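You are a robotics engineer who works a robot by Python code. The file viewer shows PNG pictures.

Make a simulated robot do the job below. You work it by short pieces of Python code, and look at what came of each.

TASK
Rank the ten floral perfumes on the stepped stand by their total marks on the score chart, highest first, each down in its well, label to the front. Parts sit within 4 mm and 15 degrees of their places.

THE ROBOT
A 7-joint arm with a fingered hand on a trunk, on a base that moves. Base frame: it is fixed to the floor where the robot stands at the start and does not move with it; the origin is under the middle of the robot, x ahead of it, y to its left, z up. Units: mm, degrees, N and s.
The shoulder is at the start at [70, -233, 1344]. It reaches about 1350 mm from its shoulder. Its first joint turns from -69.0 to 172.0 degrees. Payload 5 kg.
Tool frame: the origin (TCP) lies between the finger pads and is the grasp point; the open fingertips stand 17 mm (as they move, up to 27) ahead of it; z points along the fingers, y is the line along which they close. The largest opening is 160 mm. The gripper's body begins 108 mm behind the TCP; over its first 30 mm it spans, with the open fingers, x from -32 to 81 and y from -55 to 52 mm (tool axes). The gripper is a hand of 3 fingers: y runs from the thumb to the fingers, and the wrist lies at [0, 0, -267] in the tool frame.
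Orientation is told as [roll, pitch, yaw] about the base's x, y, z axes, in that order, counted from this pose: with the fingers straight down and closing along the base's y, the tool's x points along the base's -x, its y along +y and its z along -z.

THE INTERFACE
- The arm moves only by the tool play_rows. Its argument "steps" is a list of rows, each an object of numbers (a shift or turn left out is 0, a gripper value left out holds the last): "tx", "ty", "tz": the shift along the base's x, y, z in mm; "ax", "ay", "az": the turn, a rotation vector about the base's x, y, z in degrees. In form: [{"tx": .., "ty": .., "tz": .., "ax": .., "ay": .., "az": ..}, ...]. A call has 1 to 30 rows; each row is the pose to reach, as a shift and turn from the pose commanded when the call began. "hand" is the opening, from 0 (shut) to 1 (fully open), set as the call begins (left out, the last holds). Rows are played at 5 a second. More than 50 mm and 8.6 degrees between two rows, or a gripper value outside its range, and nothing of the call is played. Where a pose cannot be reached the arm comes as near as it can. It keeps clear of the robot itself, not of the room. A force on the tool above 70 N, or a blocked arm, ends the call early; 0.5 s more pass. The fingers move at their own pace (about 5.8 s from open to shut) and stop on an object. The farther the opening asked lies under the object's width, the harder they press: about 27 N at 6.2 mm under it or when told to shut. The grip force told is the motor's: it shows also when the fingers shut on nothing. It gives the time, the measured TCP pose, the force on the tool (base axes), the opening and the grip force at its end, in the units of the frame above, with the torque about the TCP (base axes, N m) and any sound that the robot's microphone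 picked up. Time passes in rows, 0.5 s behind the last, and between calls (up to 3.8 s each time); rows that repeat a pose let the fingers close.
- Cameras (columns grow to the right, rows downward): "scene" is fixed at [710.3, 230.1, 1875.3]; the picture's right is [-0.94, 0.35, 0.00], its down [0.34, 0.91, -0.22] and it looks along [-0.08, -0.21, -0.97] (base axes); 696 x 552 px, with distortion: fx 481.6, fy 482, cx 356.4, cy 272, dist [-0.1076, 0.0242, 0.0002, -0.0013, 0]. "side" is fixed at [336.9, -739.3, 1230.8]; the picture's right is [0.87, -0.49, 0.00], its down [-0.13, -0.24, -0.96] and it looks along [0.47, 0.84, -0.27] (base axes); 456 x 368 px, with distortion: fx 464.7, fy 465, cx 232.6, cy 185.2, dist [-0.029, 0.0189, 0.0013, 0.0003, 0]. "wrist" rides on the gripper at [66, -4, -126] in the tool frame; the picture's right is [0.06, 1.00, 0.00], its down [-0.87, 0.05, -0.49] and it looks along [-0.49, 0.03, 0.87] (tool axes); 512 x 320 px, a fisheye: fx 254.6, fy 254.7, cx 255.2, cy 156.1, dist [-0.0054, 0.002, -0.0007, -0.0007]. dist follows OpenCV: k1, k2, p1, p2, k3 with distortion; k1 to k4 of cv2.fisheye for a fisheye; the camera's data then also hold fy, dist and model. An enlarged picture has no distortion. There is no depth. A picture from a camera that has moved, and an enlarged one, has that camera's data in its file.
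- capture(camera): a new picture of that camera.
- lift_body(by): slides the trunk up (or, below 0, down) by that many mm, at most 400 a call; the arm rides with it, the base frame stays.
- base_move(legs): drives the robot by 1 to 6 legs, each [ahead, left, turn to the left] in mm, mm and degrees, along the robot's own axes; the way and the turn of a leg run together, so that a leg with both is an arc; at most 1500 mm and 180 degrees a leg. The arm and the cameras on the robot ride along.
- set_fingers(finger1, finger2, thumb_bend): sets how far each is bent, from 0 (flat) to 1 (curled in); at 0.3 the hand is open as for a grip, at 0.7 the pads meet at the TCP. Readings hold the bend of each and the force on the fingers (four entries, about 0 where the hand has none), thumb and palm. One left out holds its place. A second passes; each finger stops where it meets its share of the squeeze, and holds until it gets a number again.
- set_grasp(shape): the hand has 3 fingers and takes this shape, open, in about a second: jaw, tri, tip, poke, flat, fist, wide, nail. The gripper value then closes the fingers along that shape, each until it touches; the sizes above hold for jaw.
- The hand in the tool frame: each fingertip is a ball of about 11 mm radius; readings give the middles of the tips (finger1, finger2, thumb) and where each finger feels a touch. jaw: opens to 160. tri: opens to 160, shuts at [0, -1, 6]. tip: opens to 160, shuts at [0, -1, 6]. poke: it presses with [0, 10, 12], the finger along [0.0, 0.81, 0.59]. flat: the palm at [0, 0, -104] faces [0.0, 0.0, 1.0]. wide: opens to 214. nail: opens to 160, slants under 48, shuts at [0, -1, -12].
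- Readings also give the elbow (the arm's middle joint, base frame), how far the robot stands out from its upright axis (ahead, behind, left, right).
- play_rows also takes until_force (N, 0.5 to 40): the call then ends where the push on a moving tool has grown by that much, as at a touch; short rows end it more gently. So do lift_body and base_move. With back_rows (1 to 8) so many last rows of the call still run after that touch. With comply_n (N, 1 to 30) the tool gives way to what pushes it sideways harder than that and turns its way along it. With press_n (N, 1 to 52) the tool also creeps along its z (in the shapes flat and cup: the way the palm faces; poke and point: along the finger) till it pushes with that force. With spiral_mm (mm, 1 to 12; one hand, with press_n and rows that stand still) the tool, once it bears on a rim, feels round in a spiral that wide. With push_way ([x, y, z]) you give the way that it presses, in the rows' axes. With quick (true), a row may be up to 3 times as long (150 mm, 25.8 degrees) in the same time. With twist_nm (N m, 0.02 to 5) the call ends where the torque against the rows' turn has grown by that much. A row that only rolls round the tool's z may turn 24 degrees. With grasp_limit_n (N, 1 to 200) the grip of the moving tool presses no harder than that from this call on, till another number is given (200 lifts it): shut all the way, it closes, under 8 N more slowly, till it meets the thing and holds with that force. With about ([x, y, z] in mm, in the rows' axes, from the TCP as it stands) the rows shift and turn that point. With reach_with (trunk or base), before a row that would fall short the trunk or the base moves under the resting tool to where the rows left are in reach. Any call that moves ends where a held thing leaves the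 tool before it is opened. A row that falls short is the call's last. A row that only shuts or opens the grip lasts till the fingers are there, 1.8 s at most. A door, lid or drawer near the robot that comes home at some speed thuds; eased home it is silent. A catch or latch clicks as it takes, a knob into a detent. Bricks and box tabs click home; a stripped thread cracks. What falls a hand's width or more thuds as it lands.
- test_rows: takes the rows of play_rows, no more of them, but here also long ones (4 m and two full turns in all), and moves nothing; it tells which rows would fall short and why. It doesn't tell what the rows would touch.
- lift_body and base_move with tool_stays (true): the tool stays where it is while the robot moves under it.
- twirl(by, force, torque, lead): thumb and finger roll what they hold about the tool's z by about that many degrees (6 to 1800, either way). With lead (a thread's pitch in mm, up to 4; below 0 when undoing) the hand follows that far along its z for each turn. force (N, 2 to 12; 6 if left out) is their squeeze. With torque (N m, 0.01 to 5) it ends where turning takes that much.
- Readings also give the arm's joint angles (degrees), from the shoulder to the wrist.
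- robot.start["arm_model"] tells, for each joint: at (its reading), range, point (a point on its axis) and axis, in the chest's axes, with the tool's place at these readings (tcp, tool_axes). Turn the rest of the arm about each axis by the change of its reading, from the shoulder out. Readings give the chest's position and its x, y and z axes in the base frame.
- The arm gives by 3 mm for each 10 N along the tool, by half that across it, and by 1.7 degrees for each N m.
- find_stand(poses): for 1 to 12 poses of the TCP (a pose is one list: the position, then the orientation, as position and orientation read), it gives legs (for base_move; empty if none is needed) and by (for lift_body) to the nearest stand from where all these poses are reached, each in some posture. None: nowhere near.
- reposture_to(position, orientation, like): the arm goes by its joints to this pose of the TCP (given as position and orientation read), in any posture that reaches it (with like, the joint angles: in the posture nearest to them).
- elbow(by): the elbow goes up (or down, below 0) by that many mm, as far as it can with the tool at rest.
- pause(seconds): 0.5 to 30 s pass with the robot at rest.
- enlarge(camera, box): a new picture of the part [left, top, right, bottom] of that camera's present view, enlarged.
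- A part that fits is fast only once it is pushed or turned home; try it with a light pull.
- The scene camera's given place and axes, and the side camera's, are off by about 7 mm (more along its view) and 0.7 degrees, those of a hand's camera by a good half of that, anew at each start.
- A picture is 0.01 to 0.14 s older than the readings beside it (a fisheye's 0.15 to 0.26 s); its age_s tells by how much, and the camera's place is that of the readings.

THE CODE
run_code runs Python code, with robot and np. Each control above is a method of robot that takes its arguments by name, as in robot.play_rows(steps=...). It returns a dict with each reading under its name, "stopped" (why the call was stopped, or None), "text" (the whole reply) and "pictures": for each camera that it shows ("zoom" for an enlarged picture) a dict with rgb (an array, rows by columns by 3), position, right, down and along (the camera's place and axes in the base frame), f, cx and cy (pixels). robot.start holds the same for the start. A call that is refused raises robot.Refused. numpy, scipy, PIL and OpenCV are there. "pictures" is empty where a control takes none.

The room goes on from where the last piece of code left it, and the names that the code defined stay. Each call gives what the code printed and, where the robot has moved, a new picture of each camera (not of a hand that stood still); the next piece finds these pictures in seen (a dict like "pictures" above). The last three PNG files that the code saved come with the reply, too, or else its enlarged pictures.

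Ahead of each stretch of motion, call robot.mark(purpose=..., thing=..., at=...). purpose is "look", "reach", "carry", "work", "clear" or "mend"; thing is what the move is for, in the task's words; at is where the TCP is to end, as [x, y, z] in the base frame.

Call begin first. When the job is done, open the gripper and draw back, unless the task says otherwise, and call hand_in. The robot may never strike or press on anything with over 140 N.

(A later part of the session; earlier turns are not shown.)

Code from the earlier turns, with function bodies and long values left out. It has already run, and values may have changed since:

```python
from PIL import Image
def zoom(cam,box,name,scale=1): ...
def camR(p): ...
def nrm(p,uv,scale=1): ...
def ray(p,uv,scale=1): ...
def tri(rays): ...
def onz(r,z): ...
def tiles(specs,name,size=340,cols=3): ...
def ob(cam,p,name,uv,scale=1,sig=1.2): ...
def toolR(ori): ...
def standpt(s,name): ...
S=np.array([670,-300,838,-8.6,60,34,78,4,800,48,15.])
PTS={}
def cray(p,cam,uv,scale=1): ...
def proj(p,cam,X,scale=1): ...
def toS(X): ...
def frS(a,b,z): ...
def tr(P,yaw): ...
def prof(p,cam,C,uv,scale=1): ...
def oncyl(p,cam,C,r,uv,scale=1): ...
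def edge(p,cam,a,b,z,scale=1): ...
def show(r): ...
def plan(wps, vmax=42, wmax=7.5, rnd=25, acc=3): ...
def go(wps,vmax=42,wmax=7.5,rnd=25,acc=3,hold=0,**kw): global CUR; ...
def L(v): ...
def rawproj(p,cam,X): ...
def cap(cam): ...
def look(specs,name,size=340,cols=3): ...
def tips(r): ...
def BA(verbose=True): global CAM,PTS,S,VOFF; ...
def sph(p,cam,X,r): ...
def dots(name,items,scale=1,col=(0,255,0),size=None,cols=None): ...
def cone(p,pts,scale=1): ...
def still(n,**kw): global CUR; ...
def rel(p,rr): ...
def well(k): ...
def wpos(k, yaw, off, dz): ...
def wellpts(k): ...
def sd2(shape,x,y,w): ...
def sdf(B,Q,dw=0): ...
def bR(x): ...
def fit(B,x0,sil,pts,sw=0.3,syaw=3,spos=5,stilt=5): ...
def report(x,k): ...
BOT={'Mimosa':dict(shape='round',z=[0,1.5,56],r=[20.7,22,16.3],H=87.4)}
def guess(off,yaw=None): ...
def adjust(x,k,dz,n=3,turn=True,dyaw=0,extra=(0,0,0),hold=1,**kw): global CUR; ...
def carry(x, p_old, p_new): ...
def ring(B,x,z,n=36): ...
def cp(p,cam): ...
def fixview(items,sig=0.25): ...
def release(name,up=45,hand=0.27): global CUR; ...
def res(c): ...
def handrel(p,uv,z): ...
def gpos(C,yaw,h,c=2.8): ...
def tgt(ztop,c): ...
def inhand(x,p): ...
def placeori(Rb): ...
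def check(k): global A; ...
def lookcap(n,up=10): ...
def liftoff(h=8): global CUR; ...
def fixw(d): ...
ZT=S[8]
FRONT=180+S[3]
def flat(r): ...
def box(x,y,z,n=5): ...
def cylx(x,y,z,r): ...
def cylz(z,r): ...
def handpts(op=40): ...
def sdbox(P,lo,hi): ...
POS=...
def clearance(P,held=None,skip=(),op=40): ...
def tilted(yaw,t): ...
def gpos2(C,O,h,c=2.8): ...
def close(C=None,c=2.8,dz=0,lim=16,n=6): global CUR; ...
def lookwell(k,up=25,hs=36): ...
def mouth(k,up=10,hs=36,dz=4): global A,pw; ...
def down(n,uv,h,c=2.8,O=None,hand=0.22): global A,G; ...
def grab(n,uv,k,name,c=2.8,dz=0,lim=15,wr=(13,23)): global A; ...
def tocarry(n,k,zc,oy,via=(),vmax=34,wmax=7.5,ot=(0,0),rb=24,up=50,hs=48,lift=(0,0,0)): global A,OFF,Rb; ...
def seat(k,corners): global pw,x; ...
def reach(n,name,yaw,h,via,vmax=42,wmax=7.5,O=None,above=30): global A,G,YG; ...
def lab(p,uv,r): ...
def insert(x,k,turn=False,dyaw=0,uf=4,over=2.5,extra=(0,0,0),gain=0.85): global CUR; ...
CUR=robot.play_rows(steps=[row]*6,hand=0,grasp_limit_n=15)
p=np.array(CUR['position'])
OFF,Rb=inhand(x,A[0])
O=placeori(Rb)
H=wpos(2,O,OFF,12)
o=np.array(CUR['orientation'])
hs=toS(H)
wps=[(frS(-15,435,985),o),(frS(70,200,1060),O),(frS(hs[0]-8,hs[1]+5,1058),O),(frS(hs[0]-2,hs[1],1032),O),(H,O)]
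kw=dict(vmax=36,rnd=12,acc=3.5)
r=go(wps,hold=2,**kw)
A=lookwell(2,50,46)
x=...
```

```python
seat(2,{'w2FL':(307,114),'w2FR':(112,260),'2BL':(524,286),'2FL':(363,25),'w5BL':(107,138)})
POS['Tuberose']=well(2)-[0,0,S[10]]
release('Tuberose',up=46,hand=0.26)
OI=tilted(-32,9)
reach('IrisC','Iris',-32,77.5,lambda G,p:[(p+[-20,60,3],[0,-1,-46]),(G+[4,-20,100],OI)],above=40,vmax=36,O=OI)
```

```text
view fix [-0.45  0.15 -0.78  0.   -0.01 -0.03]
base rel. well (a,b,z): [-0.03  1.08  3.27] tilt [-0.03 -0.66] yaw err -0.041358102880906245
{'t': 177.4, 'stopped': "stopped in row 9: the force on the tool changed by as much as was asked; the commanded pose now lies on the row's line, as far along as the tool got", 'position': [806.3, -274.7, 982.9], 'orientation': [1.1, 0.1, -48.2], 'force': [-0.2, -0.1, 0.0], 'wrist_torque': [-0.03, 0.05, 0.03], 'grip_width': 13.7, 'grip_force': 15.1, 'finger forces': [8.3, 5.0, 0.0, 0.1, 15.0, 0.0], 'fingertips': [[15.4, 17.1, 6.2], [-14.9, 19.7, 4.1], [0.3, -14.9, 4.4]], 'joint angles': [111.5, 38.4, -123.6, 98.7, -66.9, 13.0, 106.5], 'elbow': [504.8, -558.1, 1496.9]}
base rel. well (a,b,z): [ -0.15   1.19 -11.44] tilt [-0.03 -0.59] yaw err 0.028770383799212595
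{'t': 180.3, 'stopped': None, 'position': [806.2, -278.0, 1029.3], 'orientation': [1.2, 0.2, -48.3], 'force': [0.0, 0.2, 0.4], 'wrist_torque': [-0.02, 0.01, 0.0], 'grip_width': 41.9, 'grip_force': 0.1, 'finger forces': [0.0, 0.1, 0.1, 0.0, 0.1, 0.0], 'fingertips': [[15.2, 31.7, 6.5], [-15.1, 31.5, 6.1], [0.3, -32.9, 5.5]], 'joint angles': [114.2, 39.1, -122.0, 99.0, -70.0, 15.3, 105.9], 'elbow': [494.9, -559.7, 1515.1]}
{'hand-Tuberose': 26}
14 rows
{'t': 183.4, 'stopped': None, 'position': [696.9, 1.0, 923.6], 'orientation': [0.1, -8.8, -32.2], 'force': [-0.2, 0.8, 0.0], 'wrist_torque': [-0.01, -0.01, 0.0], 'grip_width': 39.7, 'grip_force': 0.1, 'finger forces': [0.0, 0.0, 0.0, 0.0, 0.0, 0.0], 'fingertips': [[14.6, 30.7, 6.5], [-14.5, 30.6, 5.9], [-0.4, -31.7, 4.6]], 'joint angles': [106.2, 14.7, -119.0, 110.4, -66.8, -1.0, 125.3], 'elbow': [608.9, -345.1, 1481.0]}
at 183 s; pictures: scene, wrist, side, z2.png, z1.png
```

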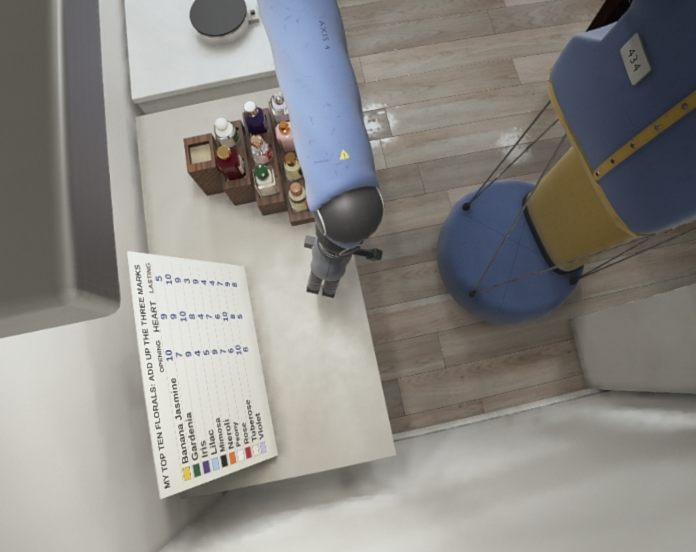

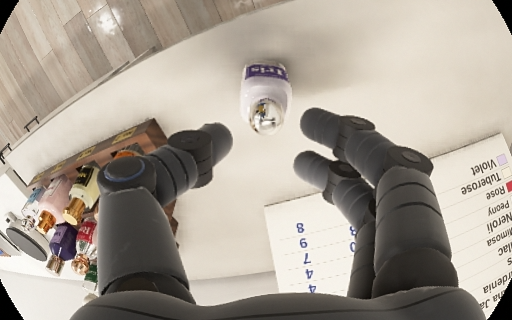

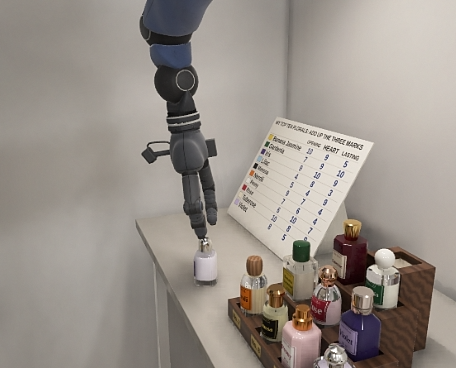

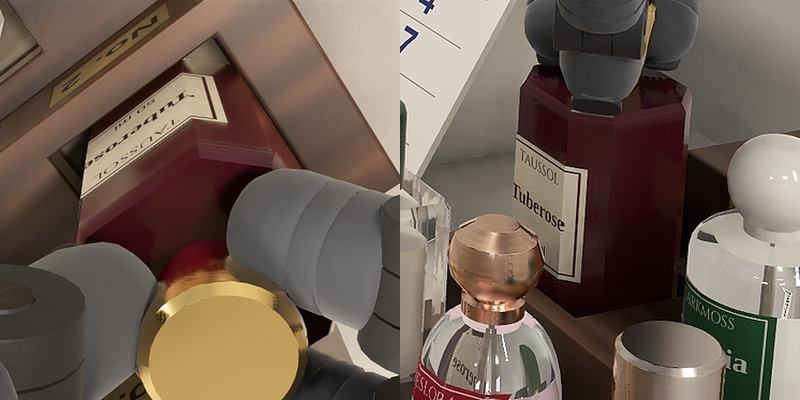

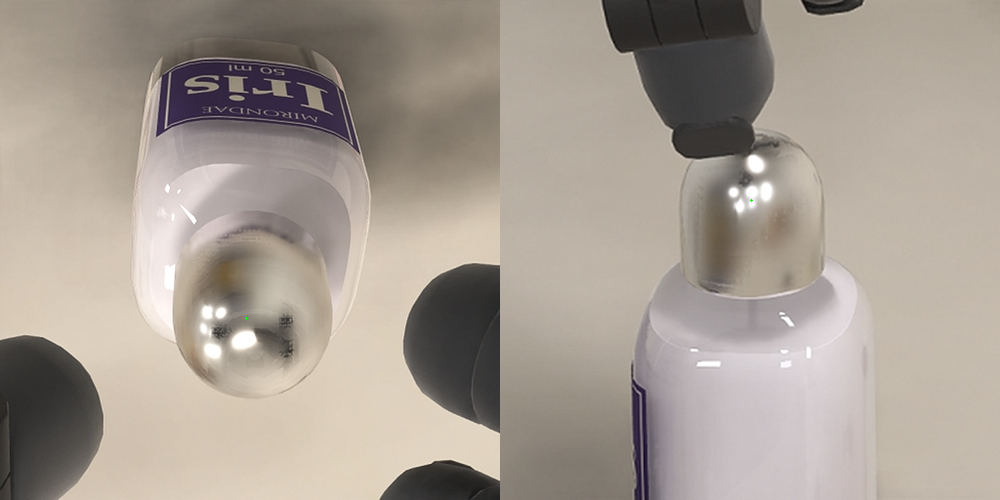

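```python
down('IrisC',(252,316),77.5,O=OI)
```

```text
[701.77   0.56 880.76] [699.89  -0.54 880.76]
6 rows
{'t': 184.7, 'stopped': None, 'position': [698.5, -2.2, 882.2], 'orientation': [0.1, -8.8, -32.2], 'force': [0.0, 0.2, 0.2], 'wrist_torque': [0.0, -0.01, 0.01], 'grip_width': 35.6, 'grip_force': 0.0, 'finger forces': [0.1, 0.0, 0.0, 0.1, 0.0, 0.0], 'fingertips': [[14.7, 27.8, 6.3], [-14.7, 28.5, 6.0], [-0.3, -30.0, 5.2]], 'joint angles': [103.2, 14.3, -120.7, 108.6, -65.2, -3.8, 124.1], 'elbow': [614.0, -338.4, 1449.9]}
[698.82  -1.58 882.8 ] [206.47 251.62]
at 185 s; pictures: scene, wrist, side, z1.png
```

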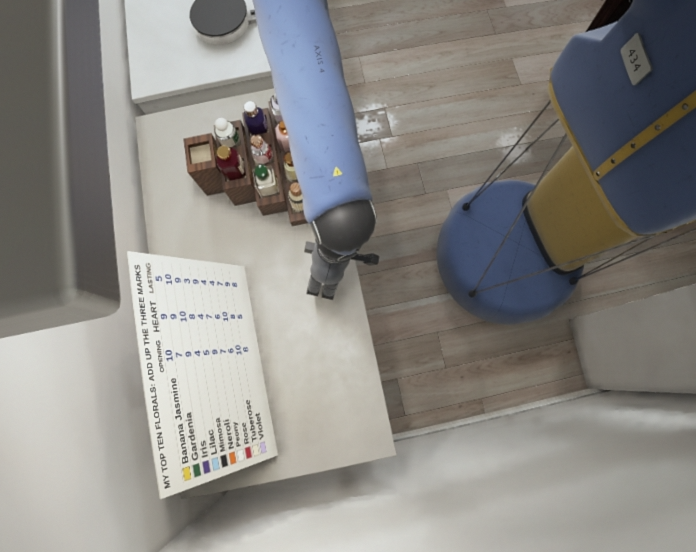

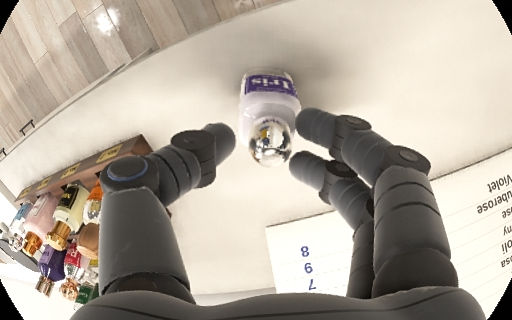

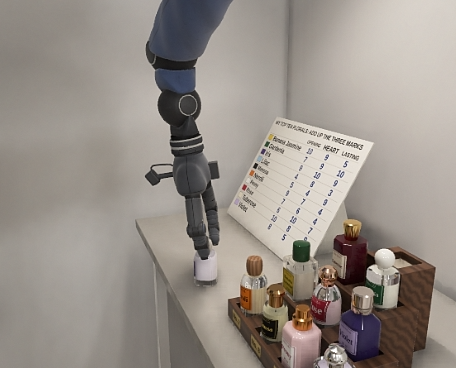

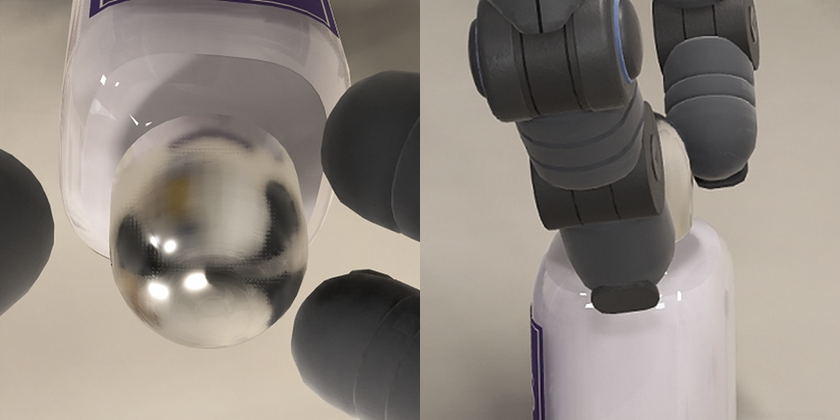

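```python
grab('IrisC',(209,247),1,'Iris',lim=15)
```

```text
nudge [-1.02  0.96]
{'t': 186.4, 'stopped': None, 'position': [697.0, -2.7, 881.8], 'orientation': [0.2, -8.7, -32.3], 'force': [0.5, 0.4, 2.1], 'wrist_torque': [0.12, 0.0, 0.0], 'grip_width': 14.6, 'grip_force': 10.5, 'finger forces': [6.1, 3.9, 0.0, 0.1, 7.0, 0.1], 'fingertips': [[15.4, 18.6, 5.8], [-14.9, 16.9, 6.7], [0.6, -19.2, 4.6]], 'joint angles': [103.2, 14.4, -120.6, 108.9, -65.1, -4.0, 124.3], 'elbow': [612.7, -340.9, 1450.7]}
[0.2, 0.26, 0.49] [[10.0, 15.9, 16.2], [-8.2, 11.0, 6.9], [0.8, -8.6, 6.4]]
{'t': 187.9, 'stopped': None, 'position': [697.0, -4.1, 889.9], 'orientation': [0.1, -8.7, -32.4], 'force': [0.0, -0.2, -2.9], 'wrist_torque': [-0.01, 0.02, -0.02], 'grip_width': 14.1, 'grip_force': 15.7, 'finger forces': [5.6, 6.9, 0.0, 0.0, 12.3, 0.1], 'fingertips': [[15.3, 17.6, 5.9], [-14.6, 15.4, 6.3], [-0.2, -17.9, 4.6]], 'joint angles': [103.7, 14.6, -120.3, 109.1, -65.6, -3.4, 124.3], 'elbow': [610.6, -345.2, 1455.6]}
None [[8.3, 11.8, 9.3], [-8.7, 11.0, 6.1], [0.4, -9.2, 5.4]]
at 188 s; pictures: scene, wrist, side, z1.png
```

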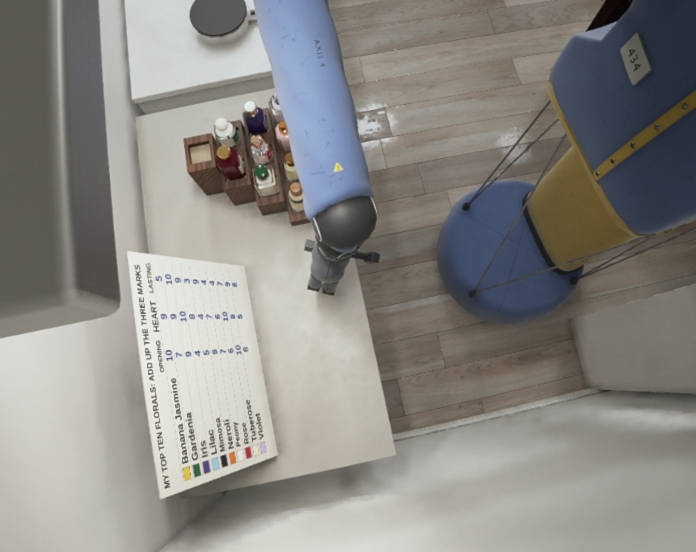

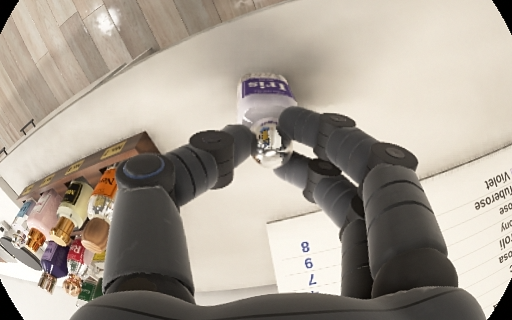

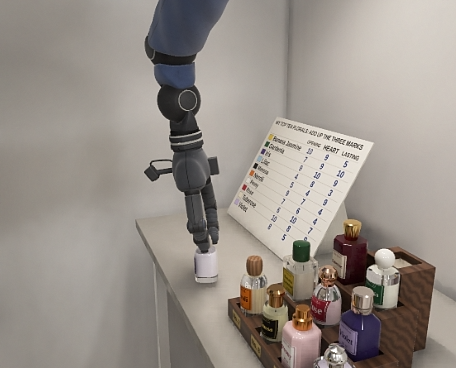

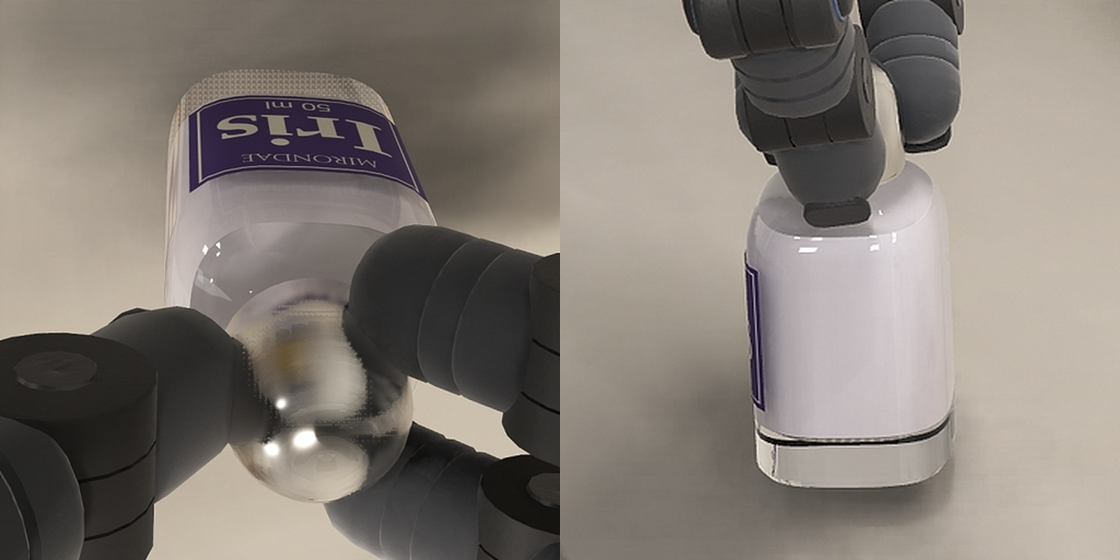

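```python
BOT['Iris']=dict(shape=('sup',4),z=[0,1.5,52,58,62,65],r=[20.6,21.6,21.6,20.3,17.5,13],H=94)
x=fit(BOT['Iris'],np.r_[PTS['IrisC'][:2],ZT+8,0,0,148],[(A[0],[(180,98),(200,78),(235,69),(290,69),(340,77),(372,90),(390,115),(434,215),(171,130),(165,260)]),(A[1],[(748,240),(756,450),(762,477),(795,487),(850,489),(905,487),(935,477),(951,455),(954,400),(948,230)])],[(A[0],(0,0,81),(321,404))])
OFF,Rb=inhand(x,A[0]);O=placeori(Rb);print(OFF,O)
assert abs(O[0])<7 and abs(O[1]+9)<7 and abs(O[2]+9)<7 and abs(OFF[2]-81)<5
H=wpos(1,O,OFF,12);o=np.array(CUR['orientation']);hs=toS(H)
wps=[(frS(-15,280,975),o),(frS(150,165,1048),O),(frS(hs[0]+3,95,1050),O),(frS(hs[0],hs[1]+2,1050),O),(H,O)]
kw=dict(vmax=34,rnd=12,acc=4)
assert clearance(plan(wps,**kw)[1],held=(OFF,Rb,24),skip=['Iris'],op=18)>8
r=go(wps,hold=2,**kw);print(r.get('mean force'),r.get('touch'))
A=lookwell(1,45,46);dots('z1.png',[(a,a['cam'],wellpts(1)) for a in A])
```

```text
pose [699.84  -5.23 807.44  -4.11  -0.01 146.3   -0.04] sd [0.15 0.15 0.17 0.2  0.28 0.7  0.09]
res mm [-0.05 -0.03  0.22  0.69  0.1  -0.14 -0.07 -0.34 -0.07  0.16 -0.44 -0.05 -0.04 -0.42 -0.14 -0.13 -0.14  0.32 -0.09  0.39] [0.19 0.4  0.01]
[ 8.9  -0.91 81.01] [ 3.52 -6.44 -7.7 ]
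{'hand-Tuberose': 37, 'bottle-stand': 12, 'bottle-Gardenia': 25, 'bottle-Tuberose': 18}
20 rows
{'t': 192.0, 'stopped': None, 'position': [864.1, -322.8, 1028.7], 'orientation': [3.3, -6.9, -7.5], 'force': [0.2, 0.4, -1.5], 'wrist_torque': [0.01, 0.02, 0.0], 'grip_width': 13.5, 'grip_force': 15.4, 'finger forces': [6.5, 6.4, 0.0, 0.1, 13.0, 0.0], 'fingertips': [[15.3, 17.6, 5.9], [-14.6, 15.4, 6.3], [0.8, -18.2, 4.8]], 'joint angles': [114.7, 41.2, -124.4, 94.3, -64.6, 12.5, 59.3], 'elbow': [480.2, -581.3, 1506.8]}
[-0.37, -0.16, -2.03] [[8.5, 10.9, 9.4], [-8.7, 9.7, 5.8], [-0.4, -9.4, 5.8]]
at 192 s; pictures: scene, wrist, side, z1.png
```

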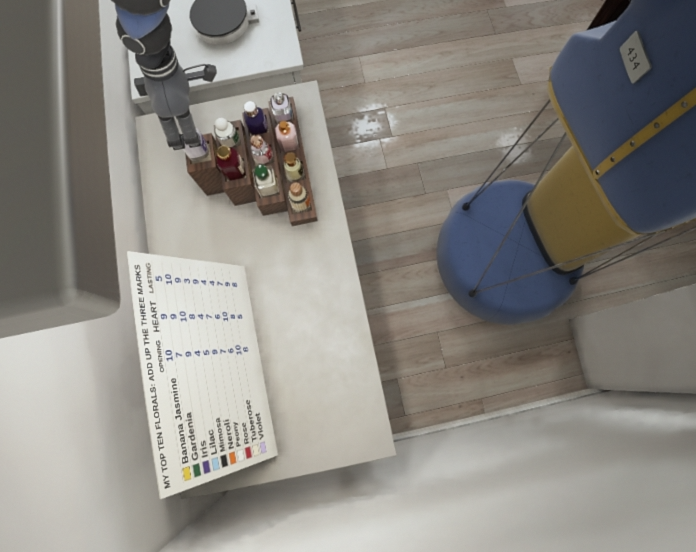

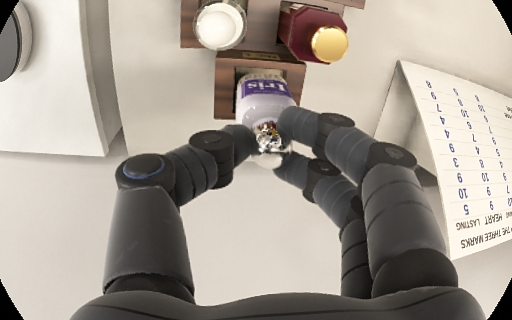

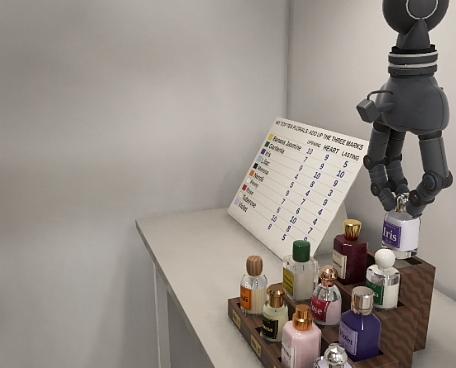

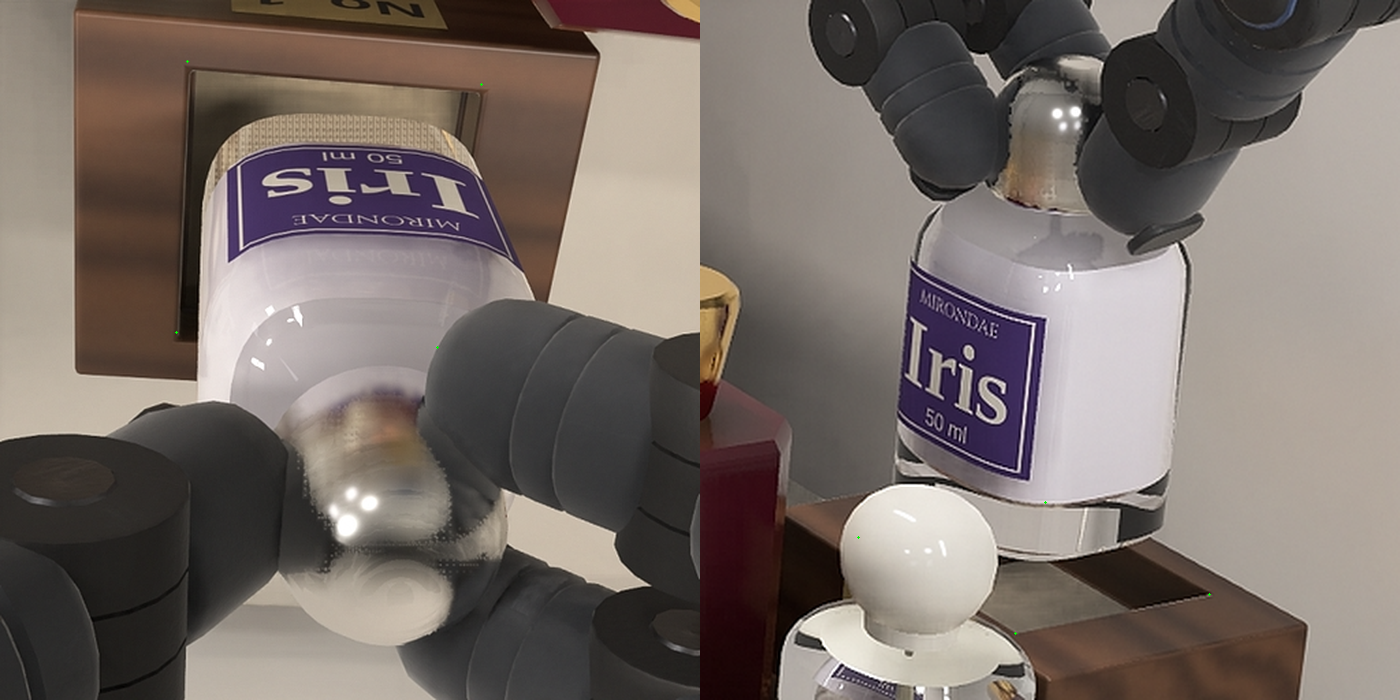

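```python
fixw({'w1FR':(188,68),'w1FL':(485,92),'w1BR':(177,340),'1BR':(76,373),'1FR':(75,12),'1FL':(600,55)})
x=fit(BOT['Iris'],guess(OFF),[(A[0],[(216,154),(245,125),(285,114),(355,114),(415,122),(455,138),(476,170),(530,285),(204,195),(197,360)]),(A[1],[(912,255),(894,460),(1005,558),(1045,562),(1100,554),(1145,540),(1163,518),(1178,400),(1192,270)])],[(A[0],(0,0,81),(393,526)),(A[1],(0,0,81),(1064,128))])
report(x,1)
assert np.linalg.norm((x[:3]-well(1))[:2])<7 and abs(x[5]-FRONT)<8
mouth(1,15,34)
```

```text
view fix [-0.07 -1.13  0.38  0.1   0.02 -0.12]
pose [ 866.04 -318.29  947.11   -0.03   -0.72  174.71   -0.31] sd [0.2  0.19 0.22 0.2  0.23 1.13 0.1 ]
res mm [-0.18 -0.14  0.22  0.22 -0.48 -0.44 -0.2   0.05  0.29  0.77  0.16  0.33 -0.18 -0.36  0.03 -0.22 -0.53 -0.16  0.3 ] [ 0.2  -0.09  0.13 -0.68  0.82 -0.04]
base rel. well (a,b,z): [-0.55  1.92 10.5 ] tilt [-0.03 -0.72] yaw err 3.4080910551313366
{'t': 193.4, 'stopped': None, 'position': [865.5, -326.2, 1024.0], 'orientation': [3.4, -6.6, -10.7], 'force': [0.0, -0.1, -1.8], 'wrist_torque': [0.03, 0.0, 0.03], 'grip_width': 13.8, 'grip_force': 15.1, 'finger forces': [7.0, 6.4, 0.0, 0.0, 13.2, 0.0], 'fingertips': [[14.6, 17.2, 5.5], [-14.6, 15.4, 6.3], [0.8, -18.2, 4.8]], 'joint angles': [114.6, 41.0, -125.0, 94.1, -64.2, 12.3, 62.3], 'elbow': [481.9, -577.1, 1510.7]}
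base rel. well (a,b,z): [ 0.52 -1.85  5.16] tilt [-0.03 -0.56] yaw err 0.17374132861152702
at 193 s; pictures: scene, wrist, side, z1.png
```

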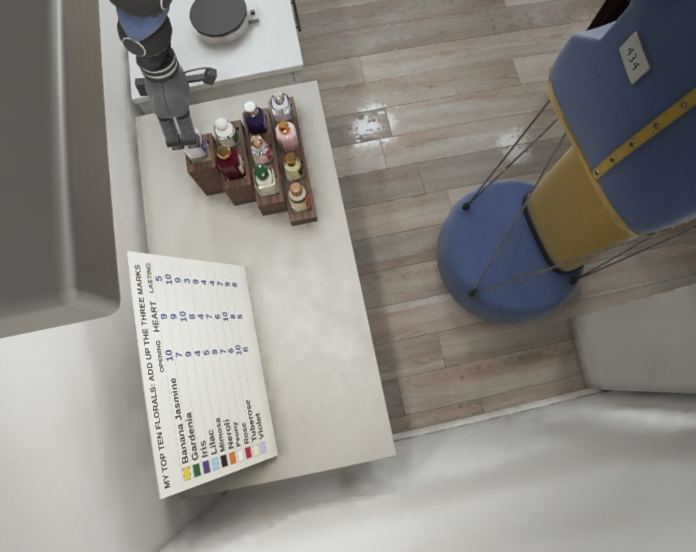

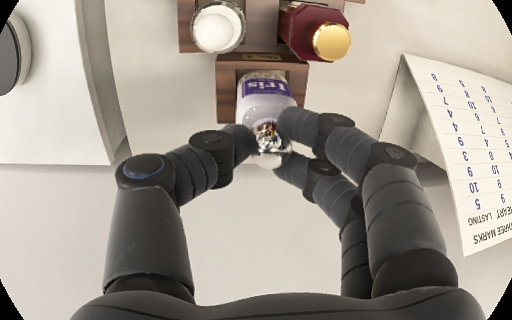

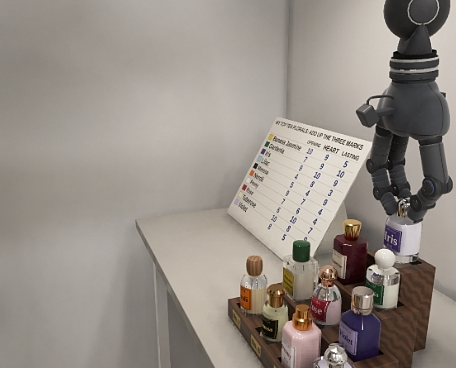

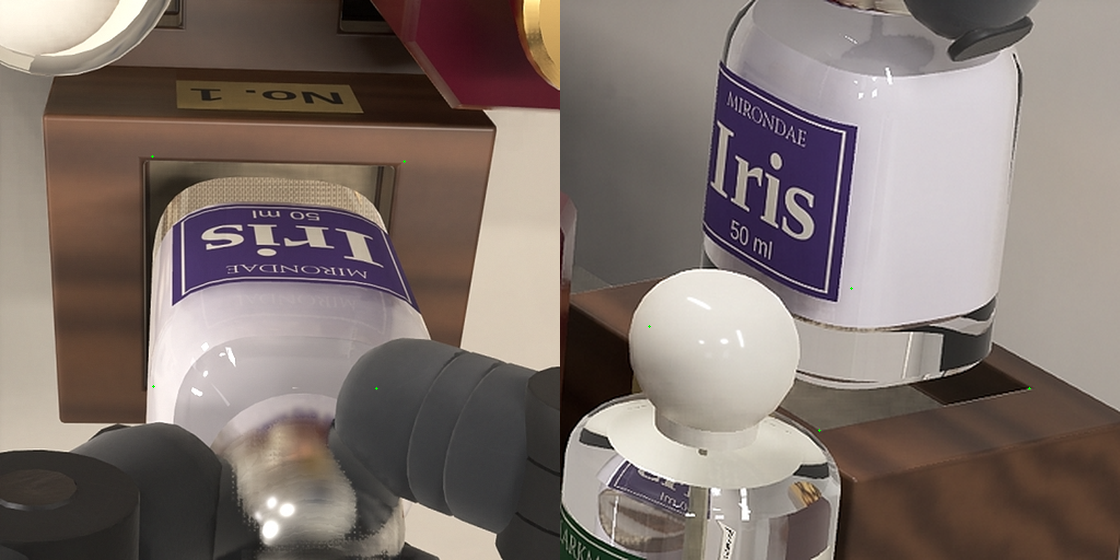

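```python
seat(1,{'w1FR':(142,159),'w1FL':(396,165),'w1BR':(144,390),'1FR':(43,115),'1FL':(496,127),'1BR':(59,421)})
POS['Iris']=well(1)-[0,0,S[10]]
release('Iris',up=42,hand=0.26)
p=np.array(CUR['position']);E=frS(-150,10,1110)
robot.mark(purpose='clear',thing='stepped stand',at=L(E))
wps=[(p+[-60,9,22],[2,-6,-10]),(E,[0,-6,-9])]
assert clearance(plan(wps)[1])>8
r=go(wps,hand=1.0,hold=8)
Z=zoom('side',[220,195,456,368],'z1.png',2.2)
c=rawproj(cap('wrist'),'wrist',frS(70,0,895))[0];print(c)
Wz=zoom('wrist',[int(c[0]-95),int(c[1]-75),int(c[0]+95),int(c[1]+75)],'z3.png',2)
Image.open('z3.png').rotate(180).save('z3.png')
```

```text
view fix [ 1.13 -0.75  0.6   0.04  0.2  -0.1 ]
base rel. well (a,b,z): [ 0.04 -0.    4.28] tilt [ 0.08 -0.54] yaw err 0.3757328195856928
{'t': 195.9, 'stopped': "stopped in row 9: the force on the tool changed by as much as was asked; the commanded pose now lies on the row's line, as far along as the tool got", 'position': [866.2, -325.4, 1007.7], 'orientation': [3.4, -6.6, -10.7], 'force': [-0.4, 0.3, -0.7], 'wrist_torque': [0.02, 0.01, -0.01], 'grip_width': 13.9, 'grip_force': 15.4, 'finger forces': [7.6, 6.7, 0.1, 0.0, 13.3, 0.0], 'fingertips': [[14.6, 17.2, 5.5], [-14.6, 15.4, 6.3], [0.8, -18.2, 4.8]], 'joint angles': [113.2, 41.0, -124.8, 93.8, -63.5, 11.4, 62.2], 'elbow': [486.0, -579.9, 1497.6]}
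base rel. well (a,b,z): [  2.52  -1.19 -12.56] tilt [ 0.05 -0.61] yaw err 0.1622186709467428
{'t': 198.8, 'stopped': None, 'position': [863.7, -326.9, 1048.1], 'orientation': [3.4, -6.6, -10.7], 'force': [0.4, 0.4, -0.7], 'wrist_torque': [0.0, 0.0, 0.01], 'grip_width': 41.5, 'grip_force': 0.1, 'finger forces': [0.1, 0.0, 0.0, 0.1, 0.0, 0.0], 'fingertips': [[15.5, 31.3, 6.6], [-15.8, 30.5, 6.0], [0.0, -32.6, 5.1]], 'joint angles': [115.6, 41.4, -123.5, 93.9, -66.4, 13.2, 61.7], 'elbow': [477.9, -581.2, 1515.0]}
{'hand-Iris': 16}
19 rows
{'t': 202.7, 'stopped': None, 'position': [540.0, -258.8, 1110.9], 'orientation': [0.2, -6.2, -9.1], 'force': [-0.3, -0.1, -0.3], 'wrist_torque': [0.02, 0.0, -0.01], 'grip_width': 159.5, 'grip_force': 0.1, 'finger forces': [0.0, 0.0, 0.0, 0.0, 0.0, 0.0], 'fingertips': [[15.0, 91.0, 6.2], [-15.0, 90.8, 5.7], [0.2, -92.1, 5.2]], 'joint angles': [128.9, 50.6, -118.0, 140.2, -74.7, 11.2, 94.9], 'elbow': [378.7, -646.1, 1569.3]}
[245.89 180.72]
at 203 s; pictures: scene, wrist, side, z2.png, z1.png, z3.png
```

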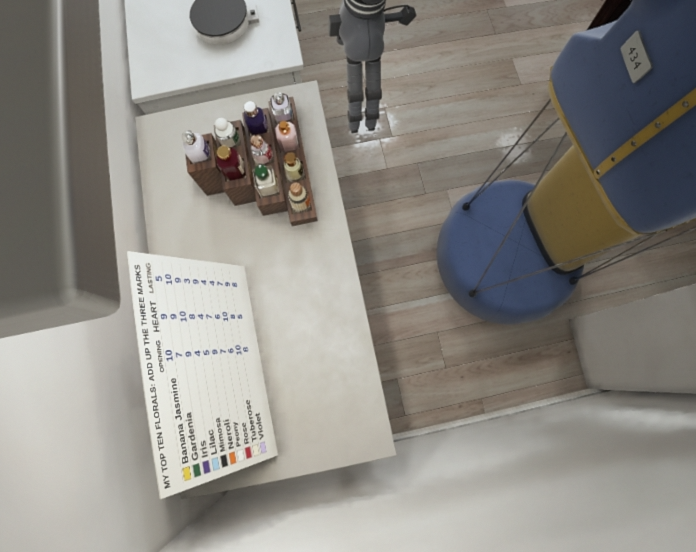

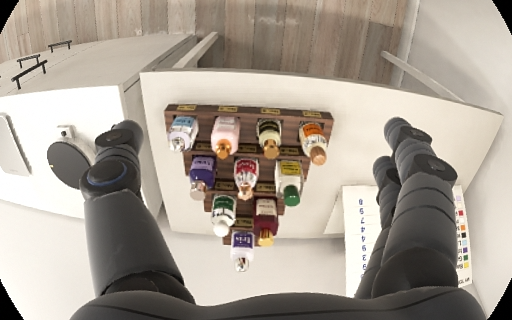

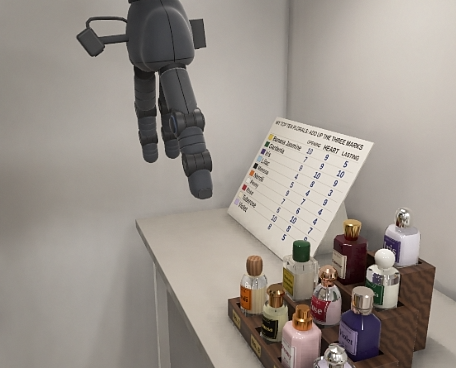

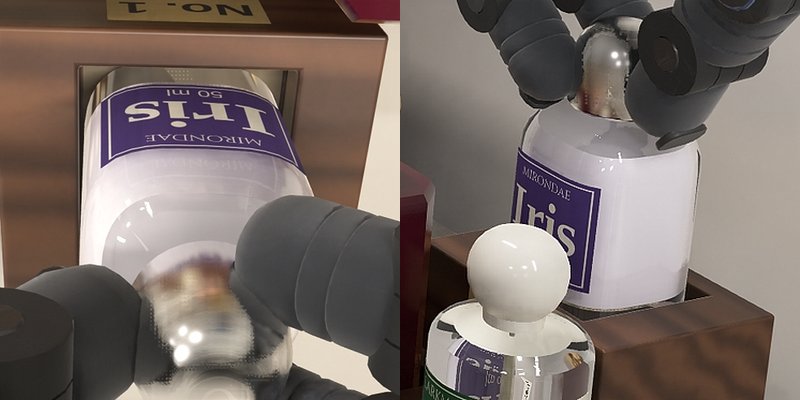

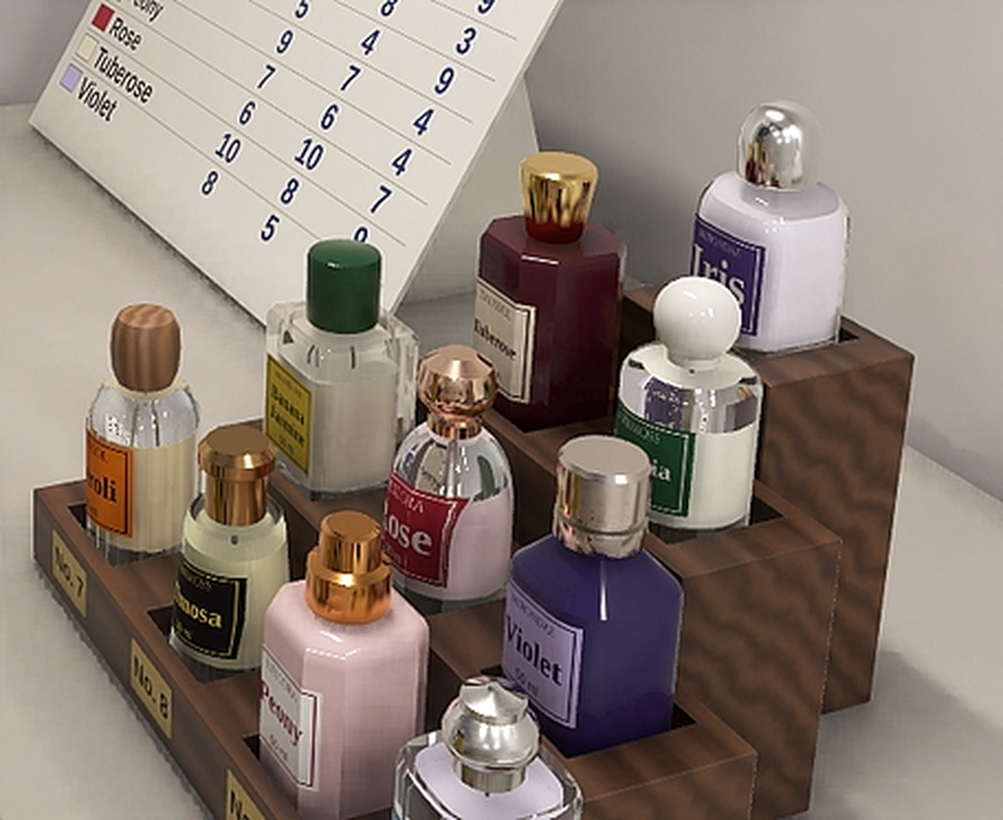

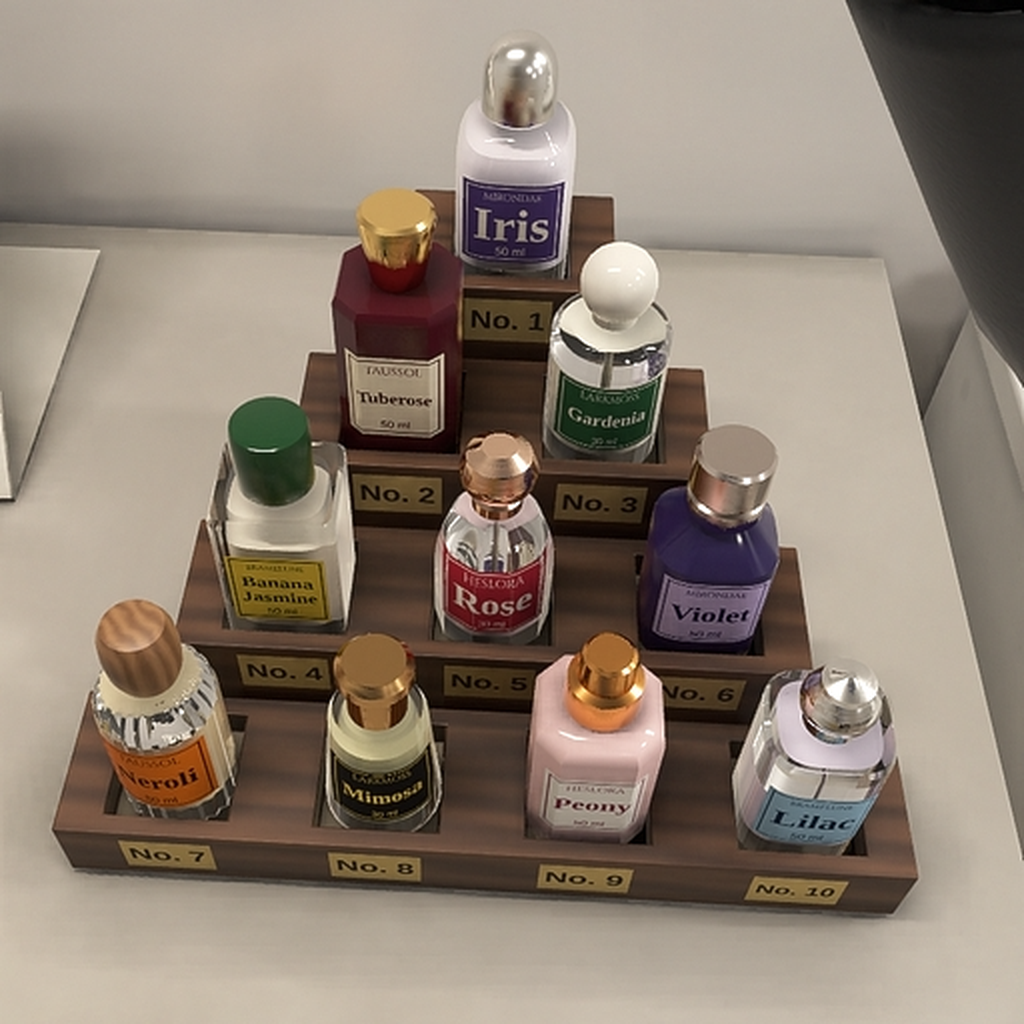

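```python
un=lambda u:(1023-u[0],1023-u[1])
W1=dict(Wz);W1['f']*=2;W1['cx']=Wz['cx']*2+.5;W1['cy']=Wz['cy']*2+.5
fixview([(W1,n,un(u)) for n,u in {'4FL':(52,828),'4FR':(918,878),'1BR':(613,197),'2BL':(310,353),'2BR':(703,370),'3BR':(796,548)}.items()])
tab=[('Iris',1,81,(779,143),(520,69),(510,251)),('Tuberose',2,100.4,(560,163),(395,208),(395,425)),('Gardenia',3,75.2,(697,319),(620,280),(604,441)),('Banana',4,96.1,(344,255),(268,423),(283,612)),('Rose',5,91.6,(457,353),(501,447),(492,624)),('Violet',6,93.1,(605,458),(736,452),(705,635)),('Neroli',7,100.3,(145,317),(135,624),(162,801)),('Mimosa',8,87.4,(236,441),(375,660),(384,815)),('Peony',9,96.8,(351,526),(611,655),(589,823)),('Lilac',10,91.2,(495,690),(849,678),(806,837))]
for n,k,h,us,uw,ul in tab:
    X,e=tri([cray(Z,'side',us,2.2),cray(W1,'wrist',un(uw))]);T=well(k)+[0,0,h-S[10]]
    print(k,n,'cap off',toS(X)-toS(T),'label off',round(oncyl(W1,'wrist',X,22,un(ul))[0]-FRONT,1))
```

```text
view fix [ 0.03 -0.42  0.43 -0.1   0.08 -0.12]
1 Iris cap off [ 0.88  0.51 -0.13] label off -0.3
2 Tuberose cap off [0.89 0.73 1.82] label off -1.3
3 Gardenia cap off [1.26 0.82 1.02] label off 0.3
4 Banana cap off [-0.77 -0.36  1.35] label off 1.0
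5 Rose cap off [-1.62  0.27  1.32] label off 0.4
6 Violet cap off [0.38 0.78 0.48] label off 2.3
7 Neroli cap off [-1.66 -2.07  2.04] label off -2.9
8 Mimosa cap off [-1.25 -0.98  1.61] label off 6.5
9 Peony cap off [-0.23  0.5   1.15] label off -0.3
10 Lilac cap off [ 0.85  0.5  -0.63] label off 0.7
at 203 s; pictures: none, as the robot has not moved
```

Request:
hand_in()

```text
Handed in.
```

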